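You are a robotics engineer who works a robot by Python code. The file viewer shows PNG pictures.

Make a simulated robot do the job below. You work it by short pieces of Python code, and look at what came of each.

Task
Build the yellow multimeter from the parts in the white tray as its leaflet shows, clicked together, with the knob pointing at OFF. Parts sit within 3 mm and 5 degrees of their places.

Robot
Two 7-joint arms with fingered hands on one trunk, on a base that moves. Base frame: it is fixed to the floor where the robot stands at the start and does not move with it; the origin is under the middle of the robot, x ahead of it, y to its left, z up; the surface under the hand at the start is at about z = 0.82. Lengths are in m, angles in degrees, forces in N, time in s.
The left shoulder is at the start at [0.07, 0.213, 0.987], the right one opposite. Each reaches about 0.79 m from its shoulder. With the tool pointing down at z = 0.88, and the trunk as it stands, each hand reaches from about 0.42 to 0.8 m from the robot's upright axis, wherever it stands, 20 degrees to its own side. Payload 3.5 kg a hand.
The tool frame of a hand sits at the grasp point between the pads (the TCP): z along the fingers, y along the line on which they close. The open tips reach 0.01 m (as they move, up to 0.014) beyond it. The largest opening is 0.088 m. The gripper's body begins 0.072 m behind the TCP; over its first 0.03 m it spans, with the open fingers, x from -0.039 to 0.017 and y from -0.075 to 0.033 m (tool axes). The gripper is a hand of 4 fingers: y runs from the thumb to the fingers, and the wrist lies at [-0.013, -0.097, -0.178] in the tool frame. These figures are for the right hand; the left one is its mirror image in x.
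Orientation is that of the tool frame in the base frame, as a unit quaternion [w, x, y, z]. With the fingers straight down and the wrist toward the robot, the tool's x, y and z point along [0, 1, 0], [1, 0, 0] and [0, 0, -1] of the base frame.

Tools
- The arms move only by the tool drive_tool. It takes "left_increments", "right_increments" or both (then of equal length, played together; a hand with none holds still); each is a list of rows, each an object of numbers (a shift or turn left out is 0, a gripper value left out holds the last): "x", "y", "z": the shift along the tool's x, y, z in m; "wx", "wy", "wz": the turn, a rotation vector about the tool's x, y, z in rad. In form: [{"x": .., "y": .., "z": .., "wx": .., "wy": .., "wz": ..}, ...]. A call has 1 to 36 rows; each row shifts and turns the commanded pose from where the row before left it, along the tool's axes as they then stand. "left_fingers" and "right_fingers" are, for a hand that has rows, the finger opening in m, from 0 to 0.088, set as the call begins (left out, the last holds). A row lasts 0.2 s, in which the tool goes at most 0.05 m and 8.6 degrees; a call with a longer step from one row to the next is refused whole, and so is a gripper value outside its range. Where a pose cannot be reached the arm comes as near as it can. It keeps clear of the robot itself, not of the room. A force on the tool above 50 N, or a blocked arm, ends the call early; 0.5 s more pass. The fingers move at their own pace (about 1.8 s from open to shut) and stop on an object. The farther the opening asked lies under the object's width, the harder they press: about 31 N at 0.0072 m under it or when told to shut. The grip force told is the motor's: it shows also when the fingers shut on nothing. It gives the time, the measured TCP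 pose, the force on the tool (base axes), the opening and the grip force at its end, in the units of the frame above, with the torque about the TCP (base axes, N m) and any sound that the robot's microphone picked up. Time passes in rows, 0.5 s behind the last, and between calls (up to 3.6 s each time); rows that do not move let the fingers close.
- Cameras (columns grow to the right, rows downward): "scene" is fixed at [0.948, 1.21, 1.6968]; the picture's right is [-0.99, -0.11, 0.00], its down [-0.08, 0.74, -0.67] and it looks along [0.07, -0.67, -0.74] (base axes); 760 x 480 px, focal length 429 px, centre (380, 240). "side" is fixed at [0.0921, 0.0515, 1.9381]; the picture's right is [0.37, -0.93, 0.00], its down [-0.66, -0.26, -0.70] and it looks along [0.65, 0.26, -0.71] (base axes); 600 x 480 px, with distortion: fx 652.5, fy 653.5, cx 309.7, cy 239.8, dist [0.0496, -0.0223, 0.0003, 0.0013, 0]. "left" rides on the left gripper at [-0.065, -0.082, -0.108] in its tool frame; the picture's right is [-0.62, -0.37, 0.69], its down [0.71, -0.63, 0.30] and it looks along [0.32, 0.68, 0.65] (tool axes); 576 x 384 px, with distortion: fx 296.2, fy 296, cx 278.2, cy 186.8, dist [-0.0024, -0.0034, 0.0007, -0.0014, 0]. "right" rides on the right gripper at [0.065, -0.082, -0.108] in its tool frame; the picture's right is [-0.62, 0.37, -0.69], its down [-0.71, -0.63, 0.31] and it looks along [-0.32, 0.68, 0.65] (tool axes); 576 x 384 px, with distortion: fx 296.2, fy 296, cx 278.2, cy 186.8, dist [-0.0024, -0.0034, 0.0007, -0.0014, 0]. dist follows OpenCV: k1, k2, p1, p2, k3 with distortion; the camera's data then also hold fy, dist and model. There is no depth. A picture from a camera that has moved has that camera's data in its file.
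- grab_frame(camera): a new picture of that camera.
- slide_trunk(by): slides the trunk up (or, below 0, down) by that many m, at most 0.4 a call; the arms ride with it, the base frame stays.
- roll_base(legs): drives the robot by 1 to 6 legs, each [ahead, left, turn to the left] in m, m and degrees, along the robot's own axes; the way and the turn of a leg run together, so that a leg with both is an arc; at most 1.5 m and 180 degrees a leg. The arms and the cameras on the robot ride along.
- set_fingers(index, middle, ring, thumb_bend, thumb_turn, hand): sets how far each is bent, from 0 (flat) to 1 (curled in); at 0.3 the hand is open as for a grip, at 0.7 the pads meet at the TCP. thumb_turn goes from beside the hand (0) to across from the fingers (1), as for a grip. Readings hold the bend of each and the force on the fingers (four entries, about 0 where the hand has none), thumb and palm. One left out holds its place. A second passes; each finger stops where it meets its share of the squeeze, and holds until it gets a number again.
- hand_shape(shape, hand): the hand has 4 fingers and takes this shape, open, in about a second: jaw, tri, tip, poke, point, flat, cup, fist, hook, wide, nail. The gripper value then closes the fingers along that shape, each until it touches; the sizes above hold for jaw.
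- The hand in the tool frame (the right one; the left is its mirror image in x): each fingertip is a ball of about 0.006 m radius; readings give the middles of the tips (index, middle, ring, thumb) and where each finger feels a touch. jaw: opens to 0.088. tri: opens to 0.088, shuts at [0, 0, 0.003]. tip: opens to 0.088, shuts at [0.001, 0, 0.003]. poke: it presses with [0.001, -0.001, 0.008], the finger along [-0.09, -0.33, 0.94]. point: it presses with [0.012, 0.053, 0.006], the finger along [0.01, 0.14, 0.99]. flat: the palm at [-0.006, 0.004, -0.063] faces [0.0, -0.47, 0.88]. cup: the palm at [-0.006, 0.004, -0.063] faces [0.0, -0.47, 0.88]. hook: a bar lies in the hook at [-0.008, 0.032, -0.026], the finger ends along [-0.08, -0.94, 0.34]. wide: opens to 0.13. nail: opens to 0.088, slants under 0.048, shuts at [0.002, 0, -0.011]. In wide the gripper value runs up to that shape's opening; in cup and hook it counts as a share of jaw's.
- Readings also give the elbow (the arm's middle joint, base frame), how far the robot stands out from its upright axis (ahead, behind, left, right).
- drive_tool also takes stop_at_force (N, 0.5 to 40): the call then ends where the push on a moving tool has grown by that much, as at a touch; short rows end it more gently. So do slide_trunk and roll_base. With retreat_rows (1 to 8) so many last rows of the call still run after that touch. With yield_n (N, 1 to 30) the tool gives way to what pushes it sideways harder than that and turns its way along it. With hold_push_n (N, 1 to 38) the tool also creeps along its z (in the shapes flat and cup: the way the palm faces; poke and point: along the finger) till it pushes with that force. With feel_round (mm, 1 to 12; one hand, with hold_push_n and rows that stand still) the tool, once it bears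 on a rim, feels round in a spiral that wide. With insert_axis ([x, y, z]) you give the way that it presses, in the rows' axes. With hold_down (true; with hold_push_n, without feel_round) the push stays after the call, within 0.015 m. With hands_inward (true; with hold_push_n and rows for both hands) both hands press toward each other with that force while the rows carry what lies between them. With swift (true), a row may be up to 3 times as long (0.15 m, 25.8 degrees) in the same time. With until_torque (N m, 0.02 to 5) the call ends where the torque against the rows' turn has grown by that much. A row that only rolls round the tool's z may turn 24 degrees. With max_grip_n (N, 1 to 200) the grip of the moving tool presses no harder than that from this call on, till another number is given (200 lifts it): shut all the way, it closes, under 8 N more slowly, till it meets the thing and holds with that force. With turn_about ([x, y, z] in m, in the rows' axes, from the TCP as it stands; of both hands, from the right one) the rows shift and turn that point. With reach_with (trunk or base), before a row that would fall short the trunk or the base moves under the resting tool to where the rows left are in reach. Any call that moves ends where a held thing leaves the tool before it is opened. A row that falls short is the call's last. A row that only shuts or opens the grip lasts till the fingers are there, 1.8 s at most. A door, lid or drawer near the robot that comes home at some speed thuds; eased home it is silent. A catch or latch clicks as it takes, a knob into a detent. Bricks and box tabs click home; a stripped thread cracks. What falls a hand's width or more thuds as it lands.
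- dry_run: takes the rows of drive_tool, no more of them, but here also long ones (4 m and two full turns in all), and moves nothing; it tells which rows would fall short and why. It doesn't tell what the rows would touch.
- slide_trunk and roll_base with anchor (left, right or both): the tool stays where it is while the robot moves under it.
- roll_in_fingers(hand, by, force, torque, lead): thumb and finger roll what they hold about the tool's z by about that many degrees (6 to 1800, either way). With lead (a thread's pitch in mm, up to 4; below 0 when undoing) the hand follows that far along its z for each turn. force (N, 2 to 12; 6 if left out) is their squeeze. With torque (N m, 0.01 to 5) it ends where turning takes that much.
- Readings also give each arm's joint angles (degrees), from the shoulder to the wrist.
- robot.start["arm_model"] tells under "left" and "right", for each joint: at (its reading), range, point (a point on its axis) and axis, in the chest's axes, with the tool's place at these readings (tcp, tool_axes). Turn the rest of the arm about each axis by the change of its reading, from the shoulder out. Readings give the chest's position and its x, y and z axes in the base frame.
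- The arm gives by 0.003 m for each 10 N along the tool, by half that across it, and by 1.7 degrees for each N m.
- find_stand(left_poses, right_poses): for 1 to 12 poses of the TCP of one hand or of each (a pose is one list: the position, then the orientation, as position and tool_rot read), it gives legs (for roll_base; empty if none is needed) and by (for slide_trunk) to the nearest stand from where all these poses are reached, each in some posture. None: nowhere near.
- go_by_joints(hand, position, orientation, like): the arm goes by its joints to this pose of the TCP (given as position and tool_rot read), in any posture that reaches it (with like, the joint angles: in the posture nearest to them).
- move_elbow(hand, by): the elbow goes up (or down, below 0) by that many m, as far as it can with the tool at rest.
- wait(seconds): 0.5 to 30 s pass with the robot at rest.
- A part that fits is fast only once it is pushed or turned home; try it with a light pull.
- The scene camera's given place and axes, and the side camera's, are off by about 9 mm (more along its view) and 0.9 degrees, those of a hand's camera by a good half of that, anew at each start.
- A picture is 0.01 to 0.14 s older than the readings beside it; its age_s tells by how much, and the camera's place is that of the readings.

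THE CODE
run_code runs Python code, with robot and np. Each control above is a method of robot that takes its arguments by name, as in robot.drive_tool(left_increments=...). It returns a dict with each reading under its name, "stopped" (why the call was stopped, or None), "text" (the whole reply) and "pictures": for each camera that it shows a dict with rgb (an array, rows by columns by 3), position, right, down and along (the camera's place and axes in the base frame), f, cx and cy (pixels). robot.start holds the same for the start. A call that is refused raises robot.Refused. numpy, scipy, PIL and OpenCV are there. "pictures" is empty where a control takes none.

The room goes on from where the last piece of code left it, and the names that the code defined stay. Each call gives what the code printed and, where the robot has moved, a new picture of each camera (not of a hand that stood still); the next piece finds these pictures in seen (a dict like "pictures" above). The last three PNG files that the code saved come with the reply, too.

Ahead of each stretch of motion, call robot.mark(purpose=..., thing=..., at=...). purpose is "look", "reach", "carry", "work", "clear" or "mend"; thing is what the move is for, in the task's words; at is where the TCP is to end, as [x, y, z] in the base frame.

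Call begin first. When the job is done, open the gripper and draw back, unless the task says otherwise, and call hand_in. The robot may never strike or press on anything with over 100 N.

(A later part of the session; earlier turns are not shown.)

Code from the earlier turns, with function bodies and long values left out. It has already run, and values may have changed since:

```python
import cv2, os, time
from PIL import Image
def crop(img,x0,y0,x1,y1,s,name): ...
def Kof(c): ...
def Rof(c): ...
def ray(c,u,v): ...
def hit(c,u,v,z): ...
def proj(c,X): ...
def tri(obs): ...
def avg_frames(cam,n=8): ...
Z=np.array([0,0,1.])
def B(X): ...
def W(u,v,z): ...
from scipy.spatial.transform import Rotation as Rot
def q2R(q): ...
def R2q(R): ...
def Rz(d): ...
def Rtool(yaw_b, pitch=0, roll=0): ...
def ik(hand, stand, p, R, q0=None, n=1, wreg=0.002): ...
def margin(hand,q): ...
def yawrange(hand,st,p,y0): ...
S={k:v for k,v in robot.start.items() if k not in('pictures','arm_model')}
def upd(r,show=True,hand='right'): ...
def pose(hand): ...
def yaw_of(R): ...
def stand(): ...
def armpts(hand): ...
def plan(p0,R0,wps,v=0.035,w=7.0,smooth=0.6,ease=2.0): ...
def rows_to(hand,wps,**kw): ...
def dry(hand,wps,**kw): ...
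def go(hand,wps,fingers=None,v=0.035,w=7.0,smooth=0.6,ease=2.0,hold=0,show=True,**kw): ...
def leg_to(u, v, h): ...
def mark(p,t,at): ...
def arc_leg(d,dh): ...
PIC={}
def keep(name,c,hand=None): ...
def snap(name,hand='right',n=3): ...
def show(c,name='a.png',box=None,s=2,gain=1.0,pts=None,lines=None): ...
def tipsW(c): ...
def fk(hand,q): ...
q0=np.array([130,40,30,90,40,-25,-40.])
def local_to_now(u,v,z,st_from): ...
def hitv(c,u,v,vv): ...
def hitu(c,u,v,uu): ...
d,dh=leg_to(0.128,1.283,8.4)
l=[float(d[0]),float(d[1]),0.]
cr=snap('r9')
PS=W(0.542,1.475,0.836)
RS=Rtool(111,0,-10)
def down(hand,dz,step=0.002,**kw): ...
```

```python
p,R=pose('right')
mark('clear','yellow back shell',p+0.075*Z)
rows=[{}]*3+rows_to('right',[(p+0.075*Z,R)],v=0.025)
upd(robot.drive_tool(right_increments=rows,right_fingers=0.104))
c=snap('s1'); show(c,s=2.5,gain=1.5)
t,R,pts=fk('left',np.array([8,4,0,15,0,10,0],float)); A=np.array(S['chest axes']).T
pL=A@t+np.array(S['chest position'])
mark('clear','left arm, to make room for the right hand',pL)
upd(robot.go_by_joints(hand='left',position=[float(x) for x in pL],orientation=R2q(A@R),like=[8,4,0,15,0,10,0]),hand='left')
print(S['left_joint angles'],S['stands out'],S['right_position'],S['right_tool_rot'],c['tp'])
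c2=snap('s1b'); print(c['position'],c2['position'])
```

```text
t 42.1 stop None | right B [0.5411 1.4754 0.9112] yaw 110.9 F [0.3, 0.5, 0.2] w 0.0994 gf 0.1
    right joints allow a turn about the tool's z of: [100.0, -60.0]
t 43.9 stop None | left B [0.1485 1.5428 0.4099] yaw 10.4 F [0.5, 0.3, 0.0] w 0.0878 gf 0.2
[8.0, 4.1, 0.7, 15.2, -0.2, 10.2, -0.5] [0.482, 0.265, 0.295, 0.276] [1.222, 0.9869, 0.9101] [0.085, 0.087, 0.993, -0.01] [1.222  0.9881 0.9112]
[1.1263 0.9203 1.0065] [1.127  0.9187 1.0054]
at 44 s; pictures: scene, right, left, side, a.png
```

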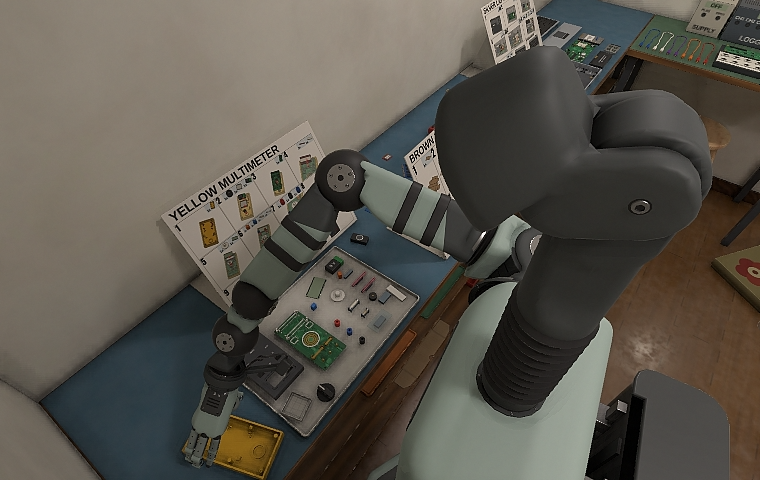

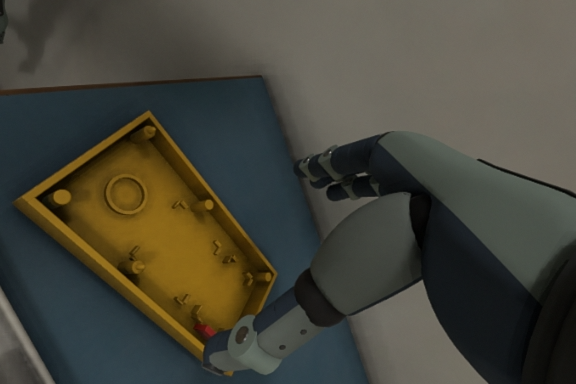

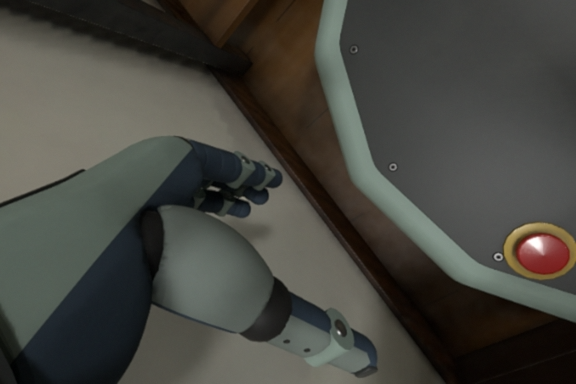

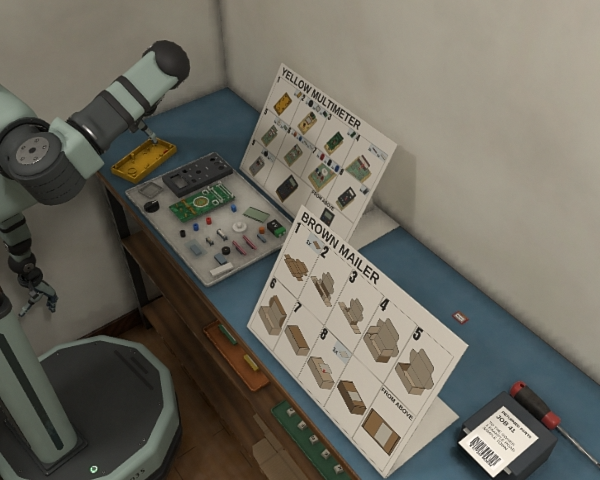

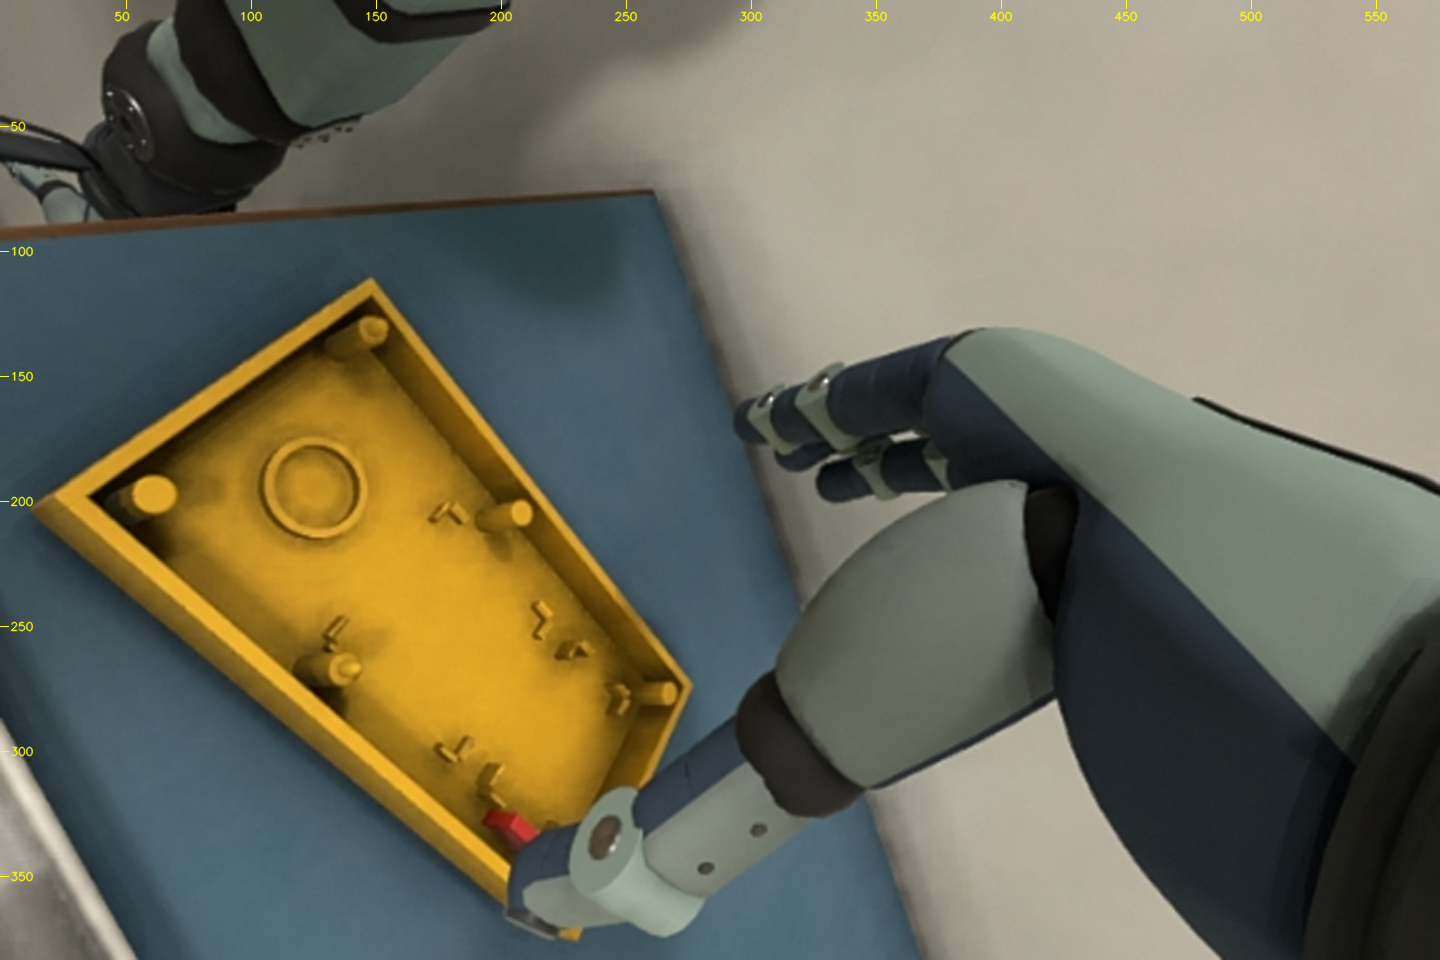

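```python
a=PIC['s1'];b=PIC['s1b']
ga=cv2.cvtColor(a['rgb'],cv2.COLOR_RGB2GRAY);gb=cv2.cvtColor(b['rgb'],cv2.COLOR_RGB2GRAY)
pp=np.array([[148,111],[22,198],[276,274],[62,197],[207,205],[261,77],[205,330]],np.float32).reshape(-1,1,2)
qq,st_,_=cv2.calcOpticalFlowPyrLK(cv2.normalize(ga,None,0,255,cv2.NORM_MINMAX),cv2.normalize(gb,None,0,255,cv2.NORM_MINMAX),pp,None,winSize=(15,15))
for p_,q_ in zip(pp[:,0],qq[:,0]):
    X=hit(a,*p_,0.835); print(q_-p_, proj(b,X)[0]-p_)
CM_t=np.array([0.0635,-0.0825,-0.108]); CM_R=Rot.from_matrix(np.array([[-0.621,0.368,-0.692],[-0.7145,-0.629,0.306],[-0.3228,0.685,0.6535]]).T).as_matrix()
def camat(p,R):
    c={k:PIC['s1'][k] for k in('f','fy','cx','cy','dist')}; Rc=R@CM_R
    c.update(position=p+R@CM_t,right=Rc[:,0],down=Rc[:,1],along=Rc[:,2],rgb=PIC['s1']['rgb']); return c
def leaf(a,b): # a: 0 left..1 right, b: 0 bottom..1 top
    return W(0.733+b*0.147,1.298-a*0.425,0.822+b*0.268)
def viewpose(campos,target,pix,Rnear):
    c=camat(np.zeros(3),Rnear); r=ray(c,*pix); d=target-campos; d/=np.linalg.norm(d)
    ax=np.cross(r,d); R=Rot.from_rotvec(ax/np.linalg.norm(ax)*np.arcsin(np.linalg.norm(ax))).as_matrix()@Rnear
    return campos-R@CM_t,R
VP=[]
for i,(cp,tg,y) in enumerate([(W(0.57,1.21,1.06),leaf(0.26,0.47),30),(W(0.57,1.02,1.06),leaf(0.72,0.50),15)]):
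    p,R=viewpose(cp,tg,(175,170),Rtool(y,-35,0)); VP.append((p,R)); c=camat(p,R)
    print(B(p),B(R.T),'wrist',B(p+R@[-0.013,-0.097,-0.178]))
    L=[proj(c,[leaf(a_,0.0),leaf(a_,0.88)]) for a_ in np.linspace(0,1,5)]+[proj(c,[leaf(0,b_),leaf(0.5,b_),leaf(1,b_)]) for b_ in np.linspace(0,.88,4)]
    show(c,'ab'[i]+'.png',s=1.3,lines=L)
    print(ik('right',stand(),p,R,q0)[:2])
```

```text
[-212.8736   60.2378] [ 1.9854 -2.2009]
[ 0.4668 -1.0561] [ 2.7908 -3.3563]
[ 0.5057 -0.4217] [ 1.6686 -1.5569]
[ 0.3441 -0.8278] [ 2.5609 -3.059 ]
[ 0.5417 -0.546 ] [ 1.8254 -1.9986]
[ 0.913  -0.5338] [ 1.3495 -1.3141]
[ 0.7004 -0.4978] [ 2.0329 -2.1488]
[0.6992 1.1459 1.0187] [[-0.068   0.9787 -0.1936]
 [ 0.8667  0.1541  0.4745]
 [ 0.4942 -0.1355 -0.8587]] wrist [0.528  1.1424 1.128 ]
(array([127.4856,  28.0229,  35.5976, 125.151 ,  51.6225,  56.5928,  -4.789 ]), np.float64(1.3839341176600208e-05))
[0.6968 0.9514 1.0186] [[ 0.0028  0.9944 -0.1056]
 [ 0.8503  0.0532  0.5235]
 [ 0.5262 -0.0913 -0.8454]] wrist [0.5206 0.9495 1.1197]
(array([100.7349,  92.7346,  64.8342, 122.8106,   9.0443,  40.2772, -89.1019]), np.float64(6.969509337019458e-06))
at 44 s; pictures: a.png, b.png
```

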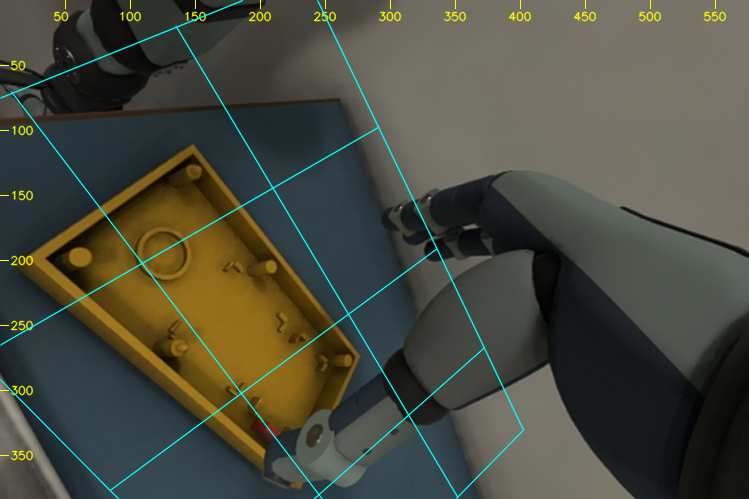

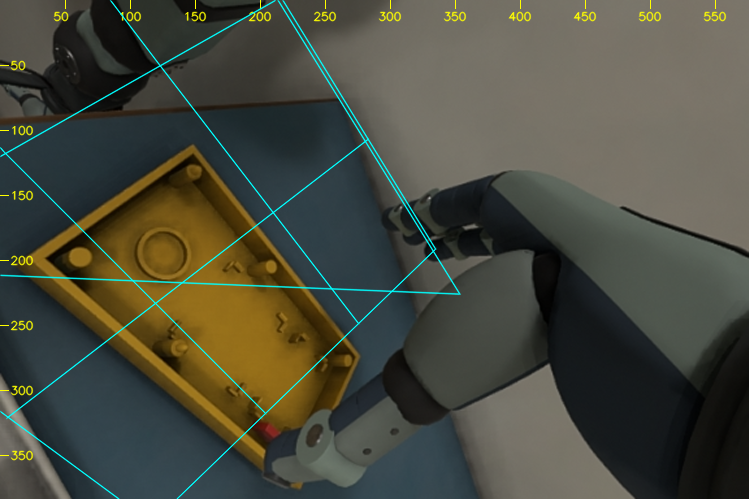

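```python
CMD={'p':(PIC['s1']['tp']+PIC['s1b']['tp'])/2,'R':Rot.from_matrix(np.array([PIC['s1']['tR'],PIC['s1b']['tR']])).mean().as_matrix(),'var':0.3}
HIST=[]
def apply_rows(p,R,rows):
    for r in rows:
        p=p+R@np.array([r.get('x',0),r.get('y',0),r.get('z',0)]); R=R@Rot.from_rotvec([r.get('wx',0),r.get('wy',0),r.get('wz',0)]).as_matrix()
    return p,R
def fuse(gain=0.15,free=True):
    p,R=pose('right'); e=p-CMD['p']; er=Rot.from_matrix(R@CMD['R'].T).as_rotvec()
    HIST.append((S['clock'],B(CMD['p']),B(e)*1e3,np.degrees(B(er))))
    print('   cmd',B(CMD['p']),'meas-cmd mm',(B(e)*1e3).round(1),'deg',np.degrees(B(er)).round(2),'chest z',S['chest position'][2])
    if free:
        CMD['p']=CMD['p']+gain*e; CMD['R']=Rot.from_rotvec(gain*er).as_matrix()@CMD['R']
def drive(rows,gain=0.15,free=True,**kw):
    r=robot.drive_tool(right_increments=rows,**kw); upd(r)
    p1,R1=apply_rows(CMD['p'],CMD['R'],rows)
    if r.get('stopped') or 'hold_push_n' in kw:
        # along the vertical take the reading; sideways keep the command if the rows were vertical
        pm,Rm=pose('right'); lat=(p1-CMD['p'])[:2]
        if np.linalg.norm(lat)<0.002 and 'feel_round' not in kw and 'yield_n' not in kw and np.linalg.norm((pm-p1)[:2])<0.004: CMD['p']=np.array([p1[0],p1[1],pm[2]]); CMD['R']=R1
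        else: CMD['p']=pm; CMD['R']=R1 if np.degrees(Rot.from_matrix(R1.T@Rm).magnitude())<1 else Rm
        fuse(free=False)
    else:
        CMD['p'],CMD['R']=p1,R1; fuse(gain,free)
    return r
def rws(wps,**kw): return plan(CMD['p'],CMD['R'],wps,**kw)[0]
def mv(wps,fingers=None,v=0.035,w=7.0,smooth=0.6,ease=2.0,pre=0,hold=0,check=False,**kw):
    rows=[{}]*pre+rws(wps,v=v,w=w,smooth=smooth,ease=ease)+[{}]*hold
    if check:
        t=robot.dry_run(right_increments=rows)['text']
        if 'every row is in reach' not in t: print('NOT MOVED:',t); return None
    if fingers is not None: kw['right_fingers']=fingers
    return drive(rows,**kw)
def dn(dz,step=0.002,**kw):
    n=max(1,int(np.ceil(abs(dz)/step))); d=CMD['R'].T@(-Z)*dz/n
    return drive([dict(x=float(d[0]),y=float(d[1]),z=float(d[2]))]*n,free=False,**kw)
def snap(name,hand='right',n=3):
    c=keep(name,avg_frames(hand,n),hand)
    if hand=='right': c['cp'],c['cR']=CMD['p'].copy(),CMD['R'].copy(); c['F']=S['right_contact_force']; c['shape']=S['right_shape']; c['w']=S['right_grip_width']
    return c
for n in ('s1','s1b'): PIC[n]['cp'],PIC[n]['cR']=CMD['p'].copy(),CMD['R'].copy()
mark('reach','buzzer',W(0.535,1.05,0.835))
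mv([(W(0.565,1.395,0.935),Rtool(60))],fingers=0.088,check=True)
c=snap('s2'); show(c,'a.png',s=2.5,gain=1.4)
print(S['right_joint angles'])
```

```text
t 46.3 stop None | right B [0.5637 1.3949 0.9348] yaw 60.1 F [0.2, -0.7, -0.7] w 0.088 gf 0.0
    right joints allow a turn about the tool's z of: [80.0, -130.0]
   cmd [0.565 1.395 0.935] meas-cmd mm [-1.3 -0.1 -0.2] deg [ 0.23 -0.11  0.07] chest z 1.2036
[111.7, 13.2, 54.8, 110.9, 27.4, 15.7, -48.9]
at 46 s; pictures: scene, right, side, a.png
```

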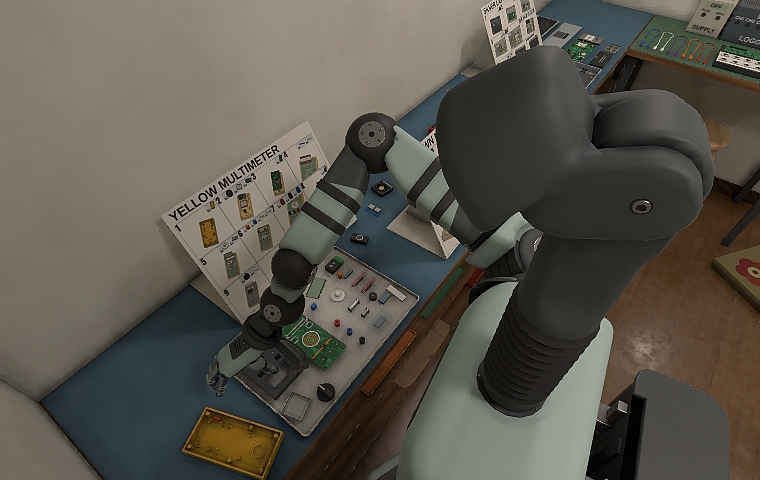

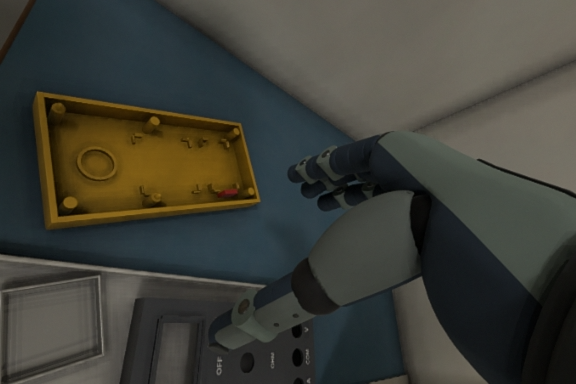

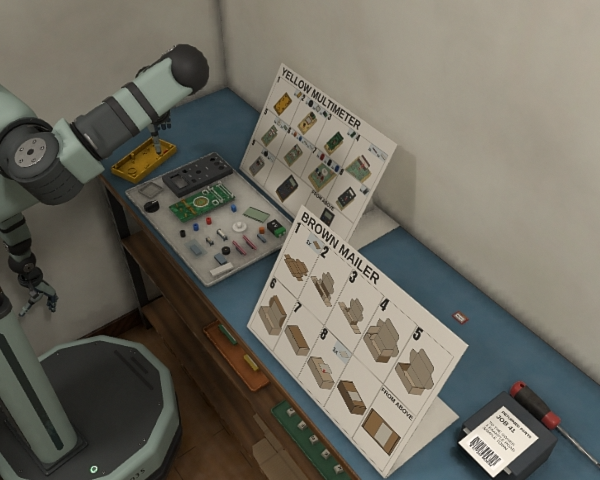

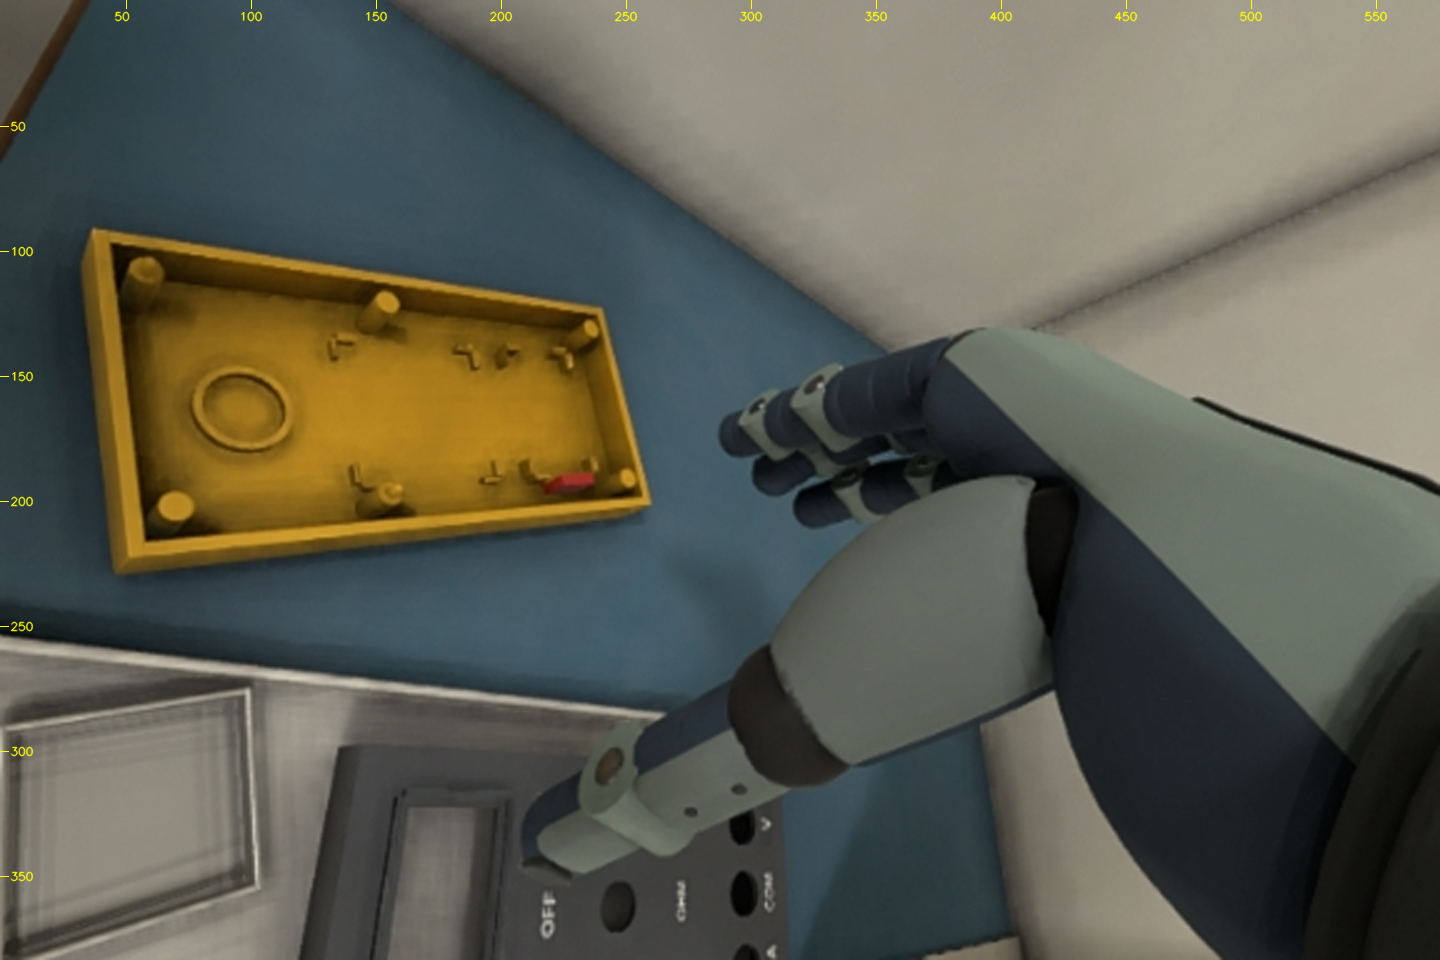

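```python
mv([(W(0.63,1.24,0.965),Rtool(45,-15,0))],check=True)
c=snap('t1'); show(c,'a.png',s=2.5,gain=1.4)
mark('look','leaflet of the yellow multimeter',VP[0][0])
mv([VP[0]],check=True)
c=snap('t2',n=6); show(c,'b.png',s=2.5,gain=1.3)
print(S['right_joint angles'],armpts('right')[3])
```

```text
t 48.1 stop None | right B [0.6313 1.2394 0.9652] yaw 45.1 F [0.0, 0.4, 0.7] w 0.088 gf 0.1
    right joints allow a turn about the tool's z of: [30.0, -160.0]
   cmd [0.63  1.24  0.965] meas-cmd mm [ 1.3 -0.6  0.2] deg [0.37 0.2  0.13] chest z 1.2031
t 50.9 stop None | right B [0.6985 1.147  1.0166] yaw 7.0 F [-0.7, -0.7, -0.1] w 0.088 gf 0.0
    right joints allow a turn about the tool's z of: [0.0, 0.0]
   cmd [0.6992 1.1459 1.0187] meas-cmd mm [-0.7  1.1 -2.1] deg [0.14 0.06 0.2 ] chest z 1.203
[119.2, 38.1, 49.2, 125.9, 60.4, 60.1, -11.2] [0.476  0.9535 1.3068]
at 51 s; pictures: scene, right, side, a.png, b.png
```

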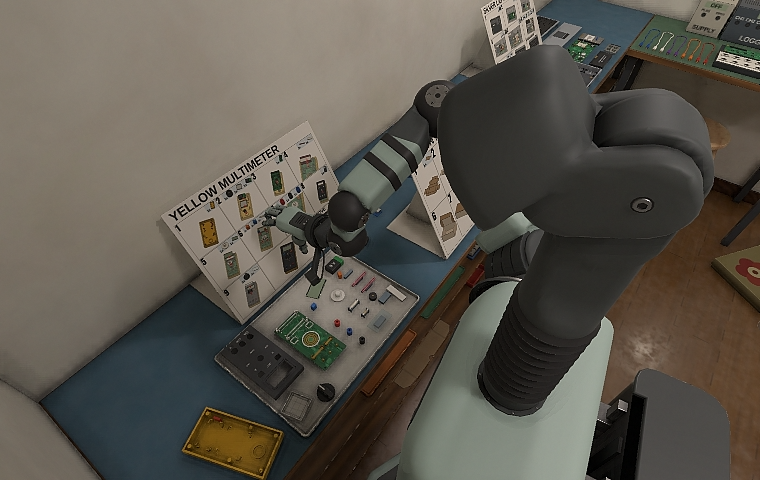

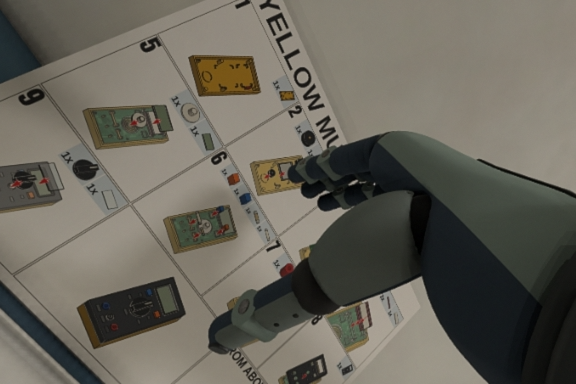

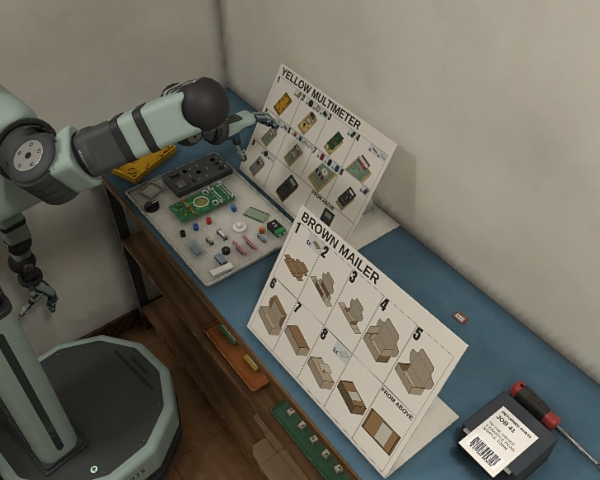

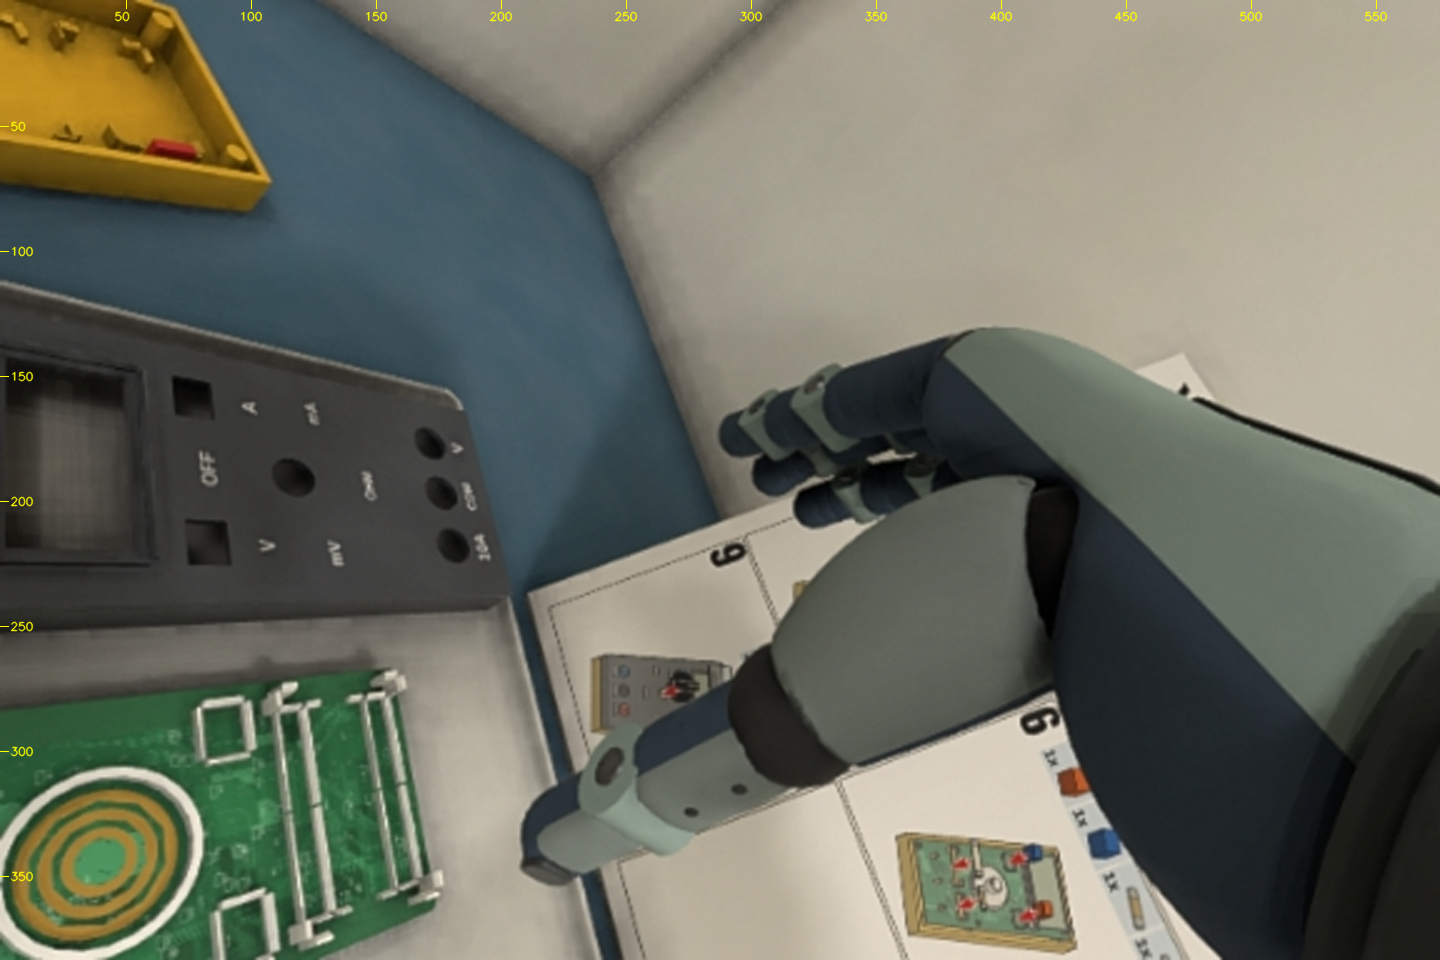

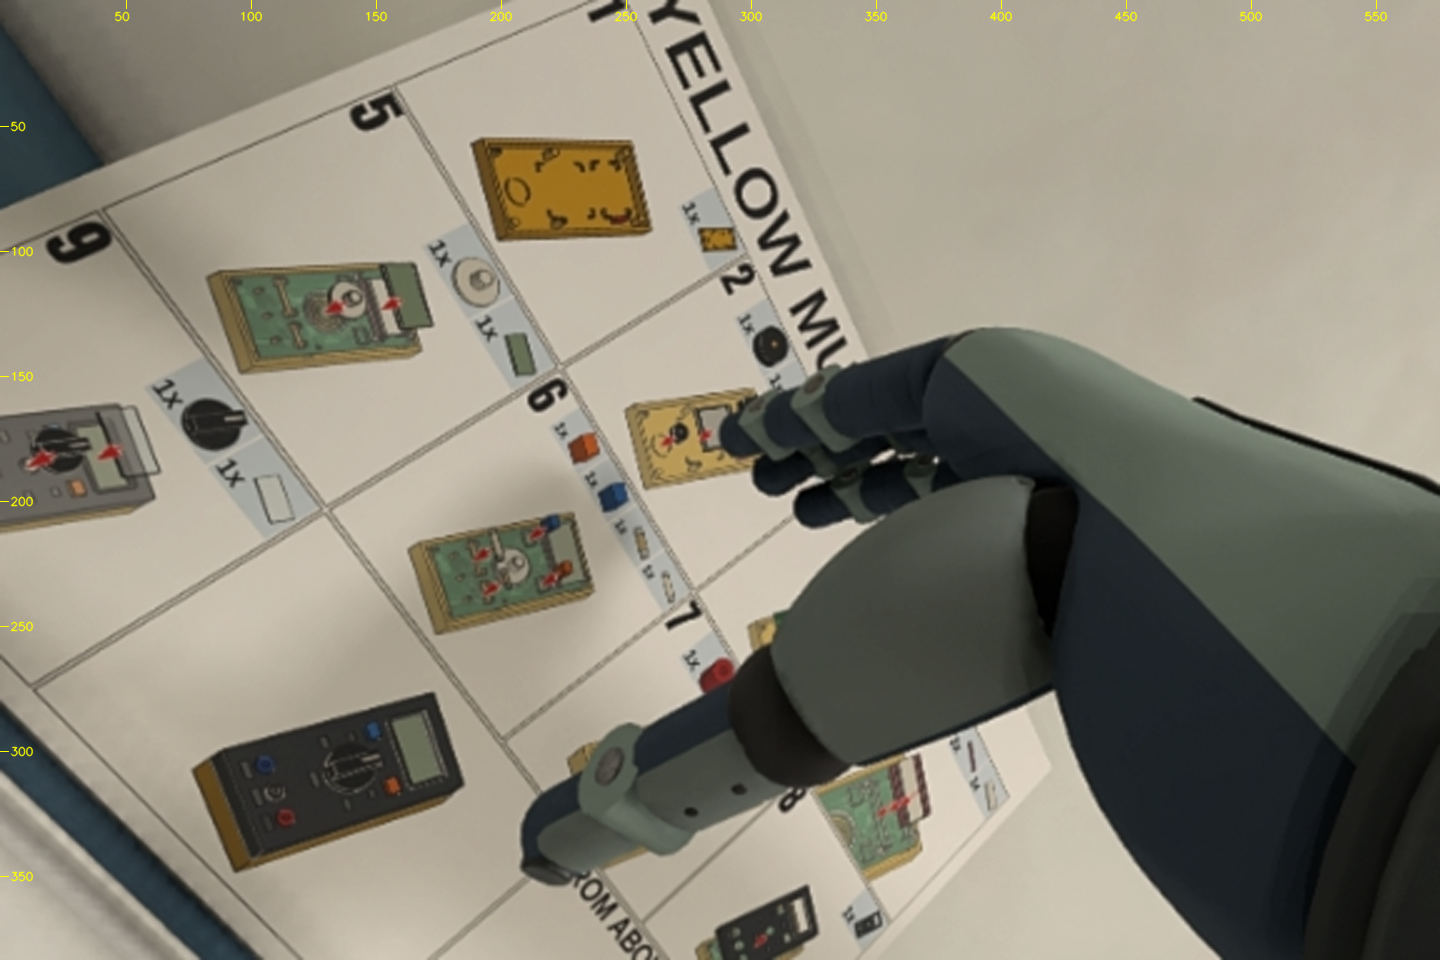

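```python
c=PIC['t2']
# grid crossings: (col,row from top)
G={(0,1):(158,35),(0,2):(41,84),(1,0):(299,103),(1,1):(224,147),(1,2):(130,204),(1,3):(14,275),(2,1):(277,237),(2,2):(201,295),(3,2):(257,368),(4,1):(355,368)}
nrm=np.cross(leaf(1,0)-leaf(0,0),leaf(0,1)-leaf(0,0)); nrm/=np.linalg.norm(nrm)
def hitplane(c,u,v,p0,n):
    r=ray(c,u,v);o=np.array(c['position']); return o+r*((p0-o)@n)/(r@n)
A_=np.array([[1,k[0],k[1]] for k in G]); X_=np.array([hitplane(c,*G[k],leaf(0,0),nrm) for k in G])
LC=np.linalg.lstsq(A_,X_,rcond=None)[0]; print(B(LC),np.abs(A_@LC-X_).max())
def lf(a,b): return LC[0]+np.multiply.outer(a,LC[1])+np.multiply.outer(b,LC[2])
def rect(c,a0,a1,b0,b1,ppc=500,name='a.png',gain=1.3):
    aa,bb=np.meshgrid(np.linspace(a0,a1,int((a1-a0)*ppc)),np.linspace(b0,b1,int((b1-b0)*ppc*np.linalg.norm(LC[2])/np.linalg.norm(LC[1]))))
    uv=proj(c,lf(aa,bb).reshape(-1,3)).reshape(*aa.shape,2).astype(np.float32)
    im=cv2.remap(np.asarray(c['rgb']),uv[...,0],uv[...,1],cv2.INTER_CUBIC)
    Image.fromarray(np.clip(im*gain,0,255).astype(np.uint8)).save(name)
rect(c,-0.05,2.05,0,3,600,'a.png')
p,R=viewpose(W(0.61,1.09,1.12),lf(2.5,0.8),(190,185),Rtool(5,-35,0)); VP2=(p,R); cc=camat(p,R); cc['rgb']=c['rgb']
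print(B(p),B(R.T),'wrist',B(p+R@[-0.013,-0.097,-0.178]))
L=[proj(cc,lf(np.full(5,a_),np.linspace(0,2,5))) for a_ in range(5)]+[proj(cc,lf(np.linspace(0,4,5),np.full(5,b_))) for b_ in range(3)]
show(cc,'b.png',s=1.5,lines=L)
q,e,ea,pts=ik('right',stand(),p,R,np.array(S['right_joint angles'])); print(q.round(),e,pts[3])
```

```text
[[ 0.8636  1.2861  1.0601]
 [ 0.0005 -0.0989  0.0009]
 [-0.0416 -0.0011 -0.0759]] 0.0020402405451416805
[0.7291 1.0165 1.0661] [[ 0.0601  0.997  -0.0491]
 [ 0.8845 -0.0303  0.4656]
 [ 0.4627 -0.0714 -0.8836]] wrist [0.5602 1.0192 1.1789]
[112.  74.  70. 120.  44.  46. -53.] 6.739684852397664e-06 [0.3694 0.8234 1.235 ]
at 51 s; pictures: a.png, b.png
```

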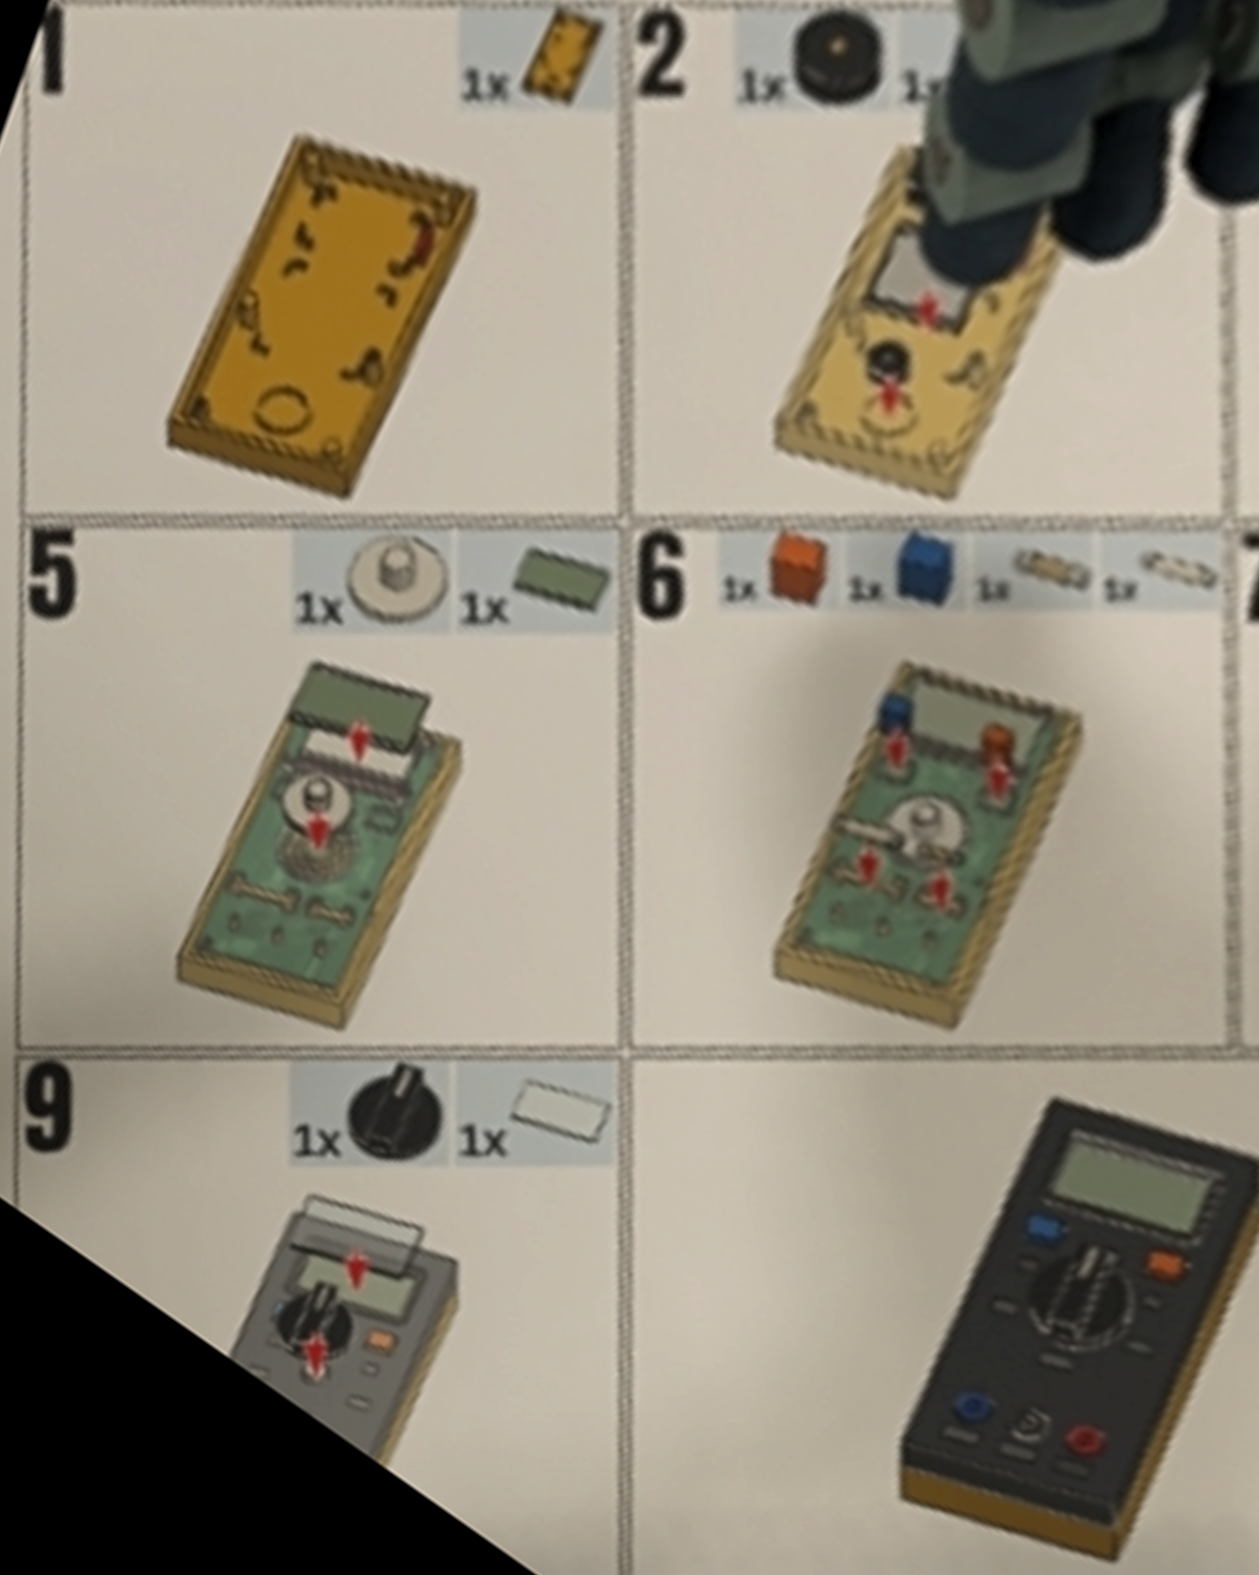

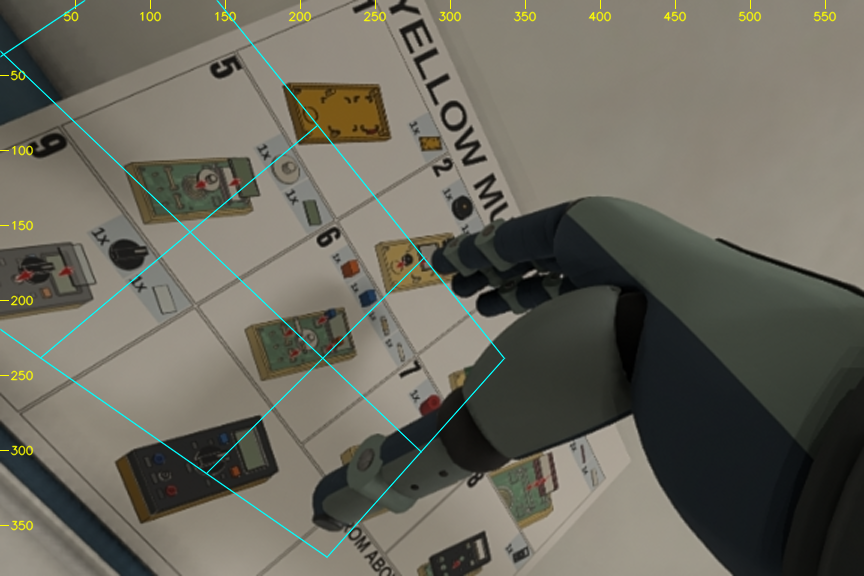

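```python
mark('look','leaflet of the yellow multimeter',VP2[0])
mv([VP2],check=True)
c=snap('t3',n=8); rect(c,0.95,2.6,-0.05,1.1,900,'a.png'); rect(c,2.0,4.05,-0.05,2.05,700,'b.png')
print(S['right_joint angles'],armpts('right')[3])
```

```text
t 53.5 stop None | right B [0.7305 1.0186 1.0648] yaw -2.9 F [-1.0, 0.4, 0.6] w 0.088 gf 0.1
    right joints allow a turn about the tool's z of: [10.0, -220.0]
   cmd [0.7291 1.0165 1.0661] meas-cmd mm [ 1.4  2.1 -1.3] deg [ 0.1  -0.12 -0.13] chest z 1.2045
[135.3, 68.5, 40.7, 121.2, 37.8, 44.7, -46.5] [0.3717 0.832  1.2786]
at 53 s; pictures: scene, right, side, a.png, b.png
```

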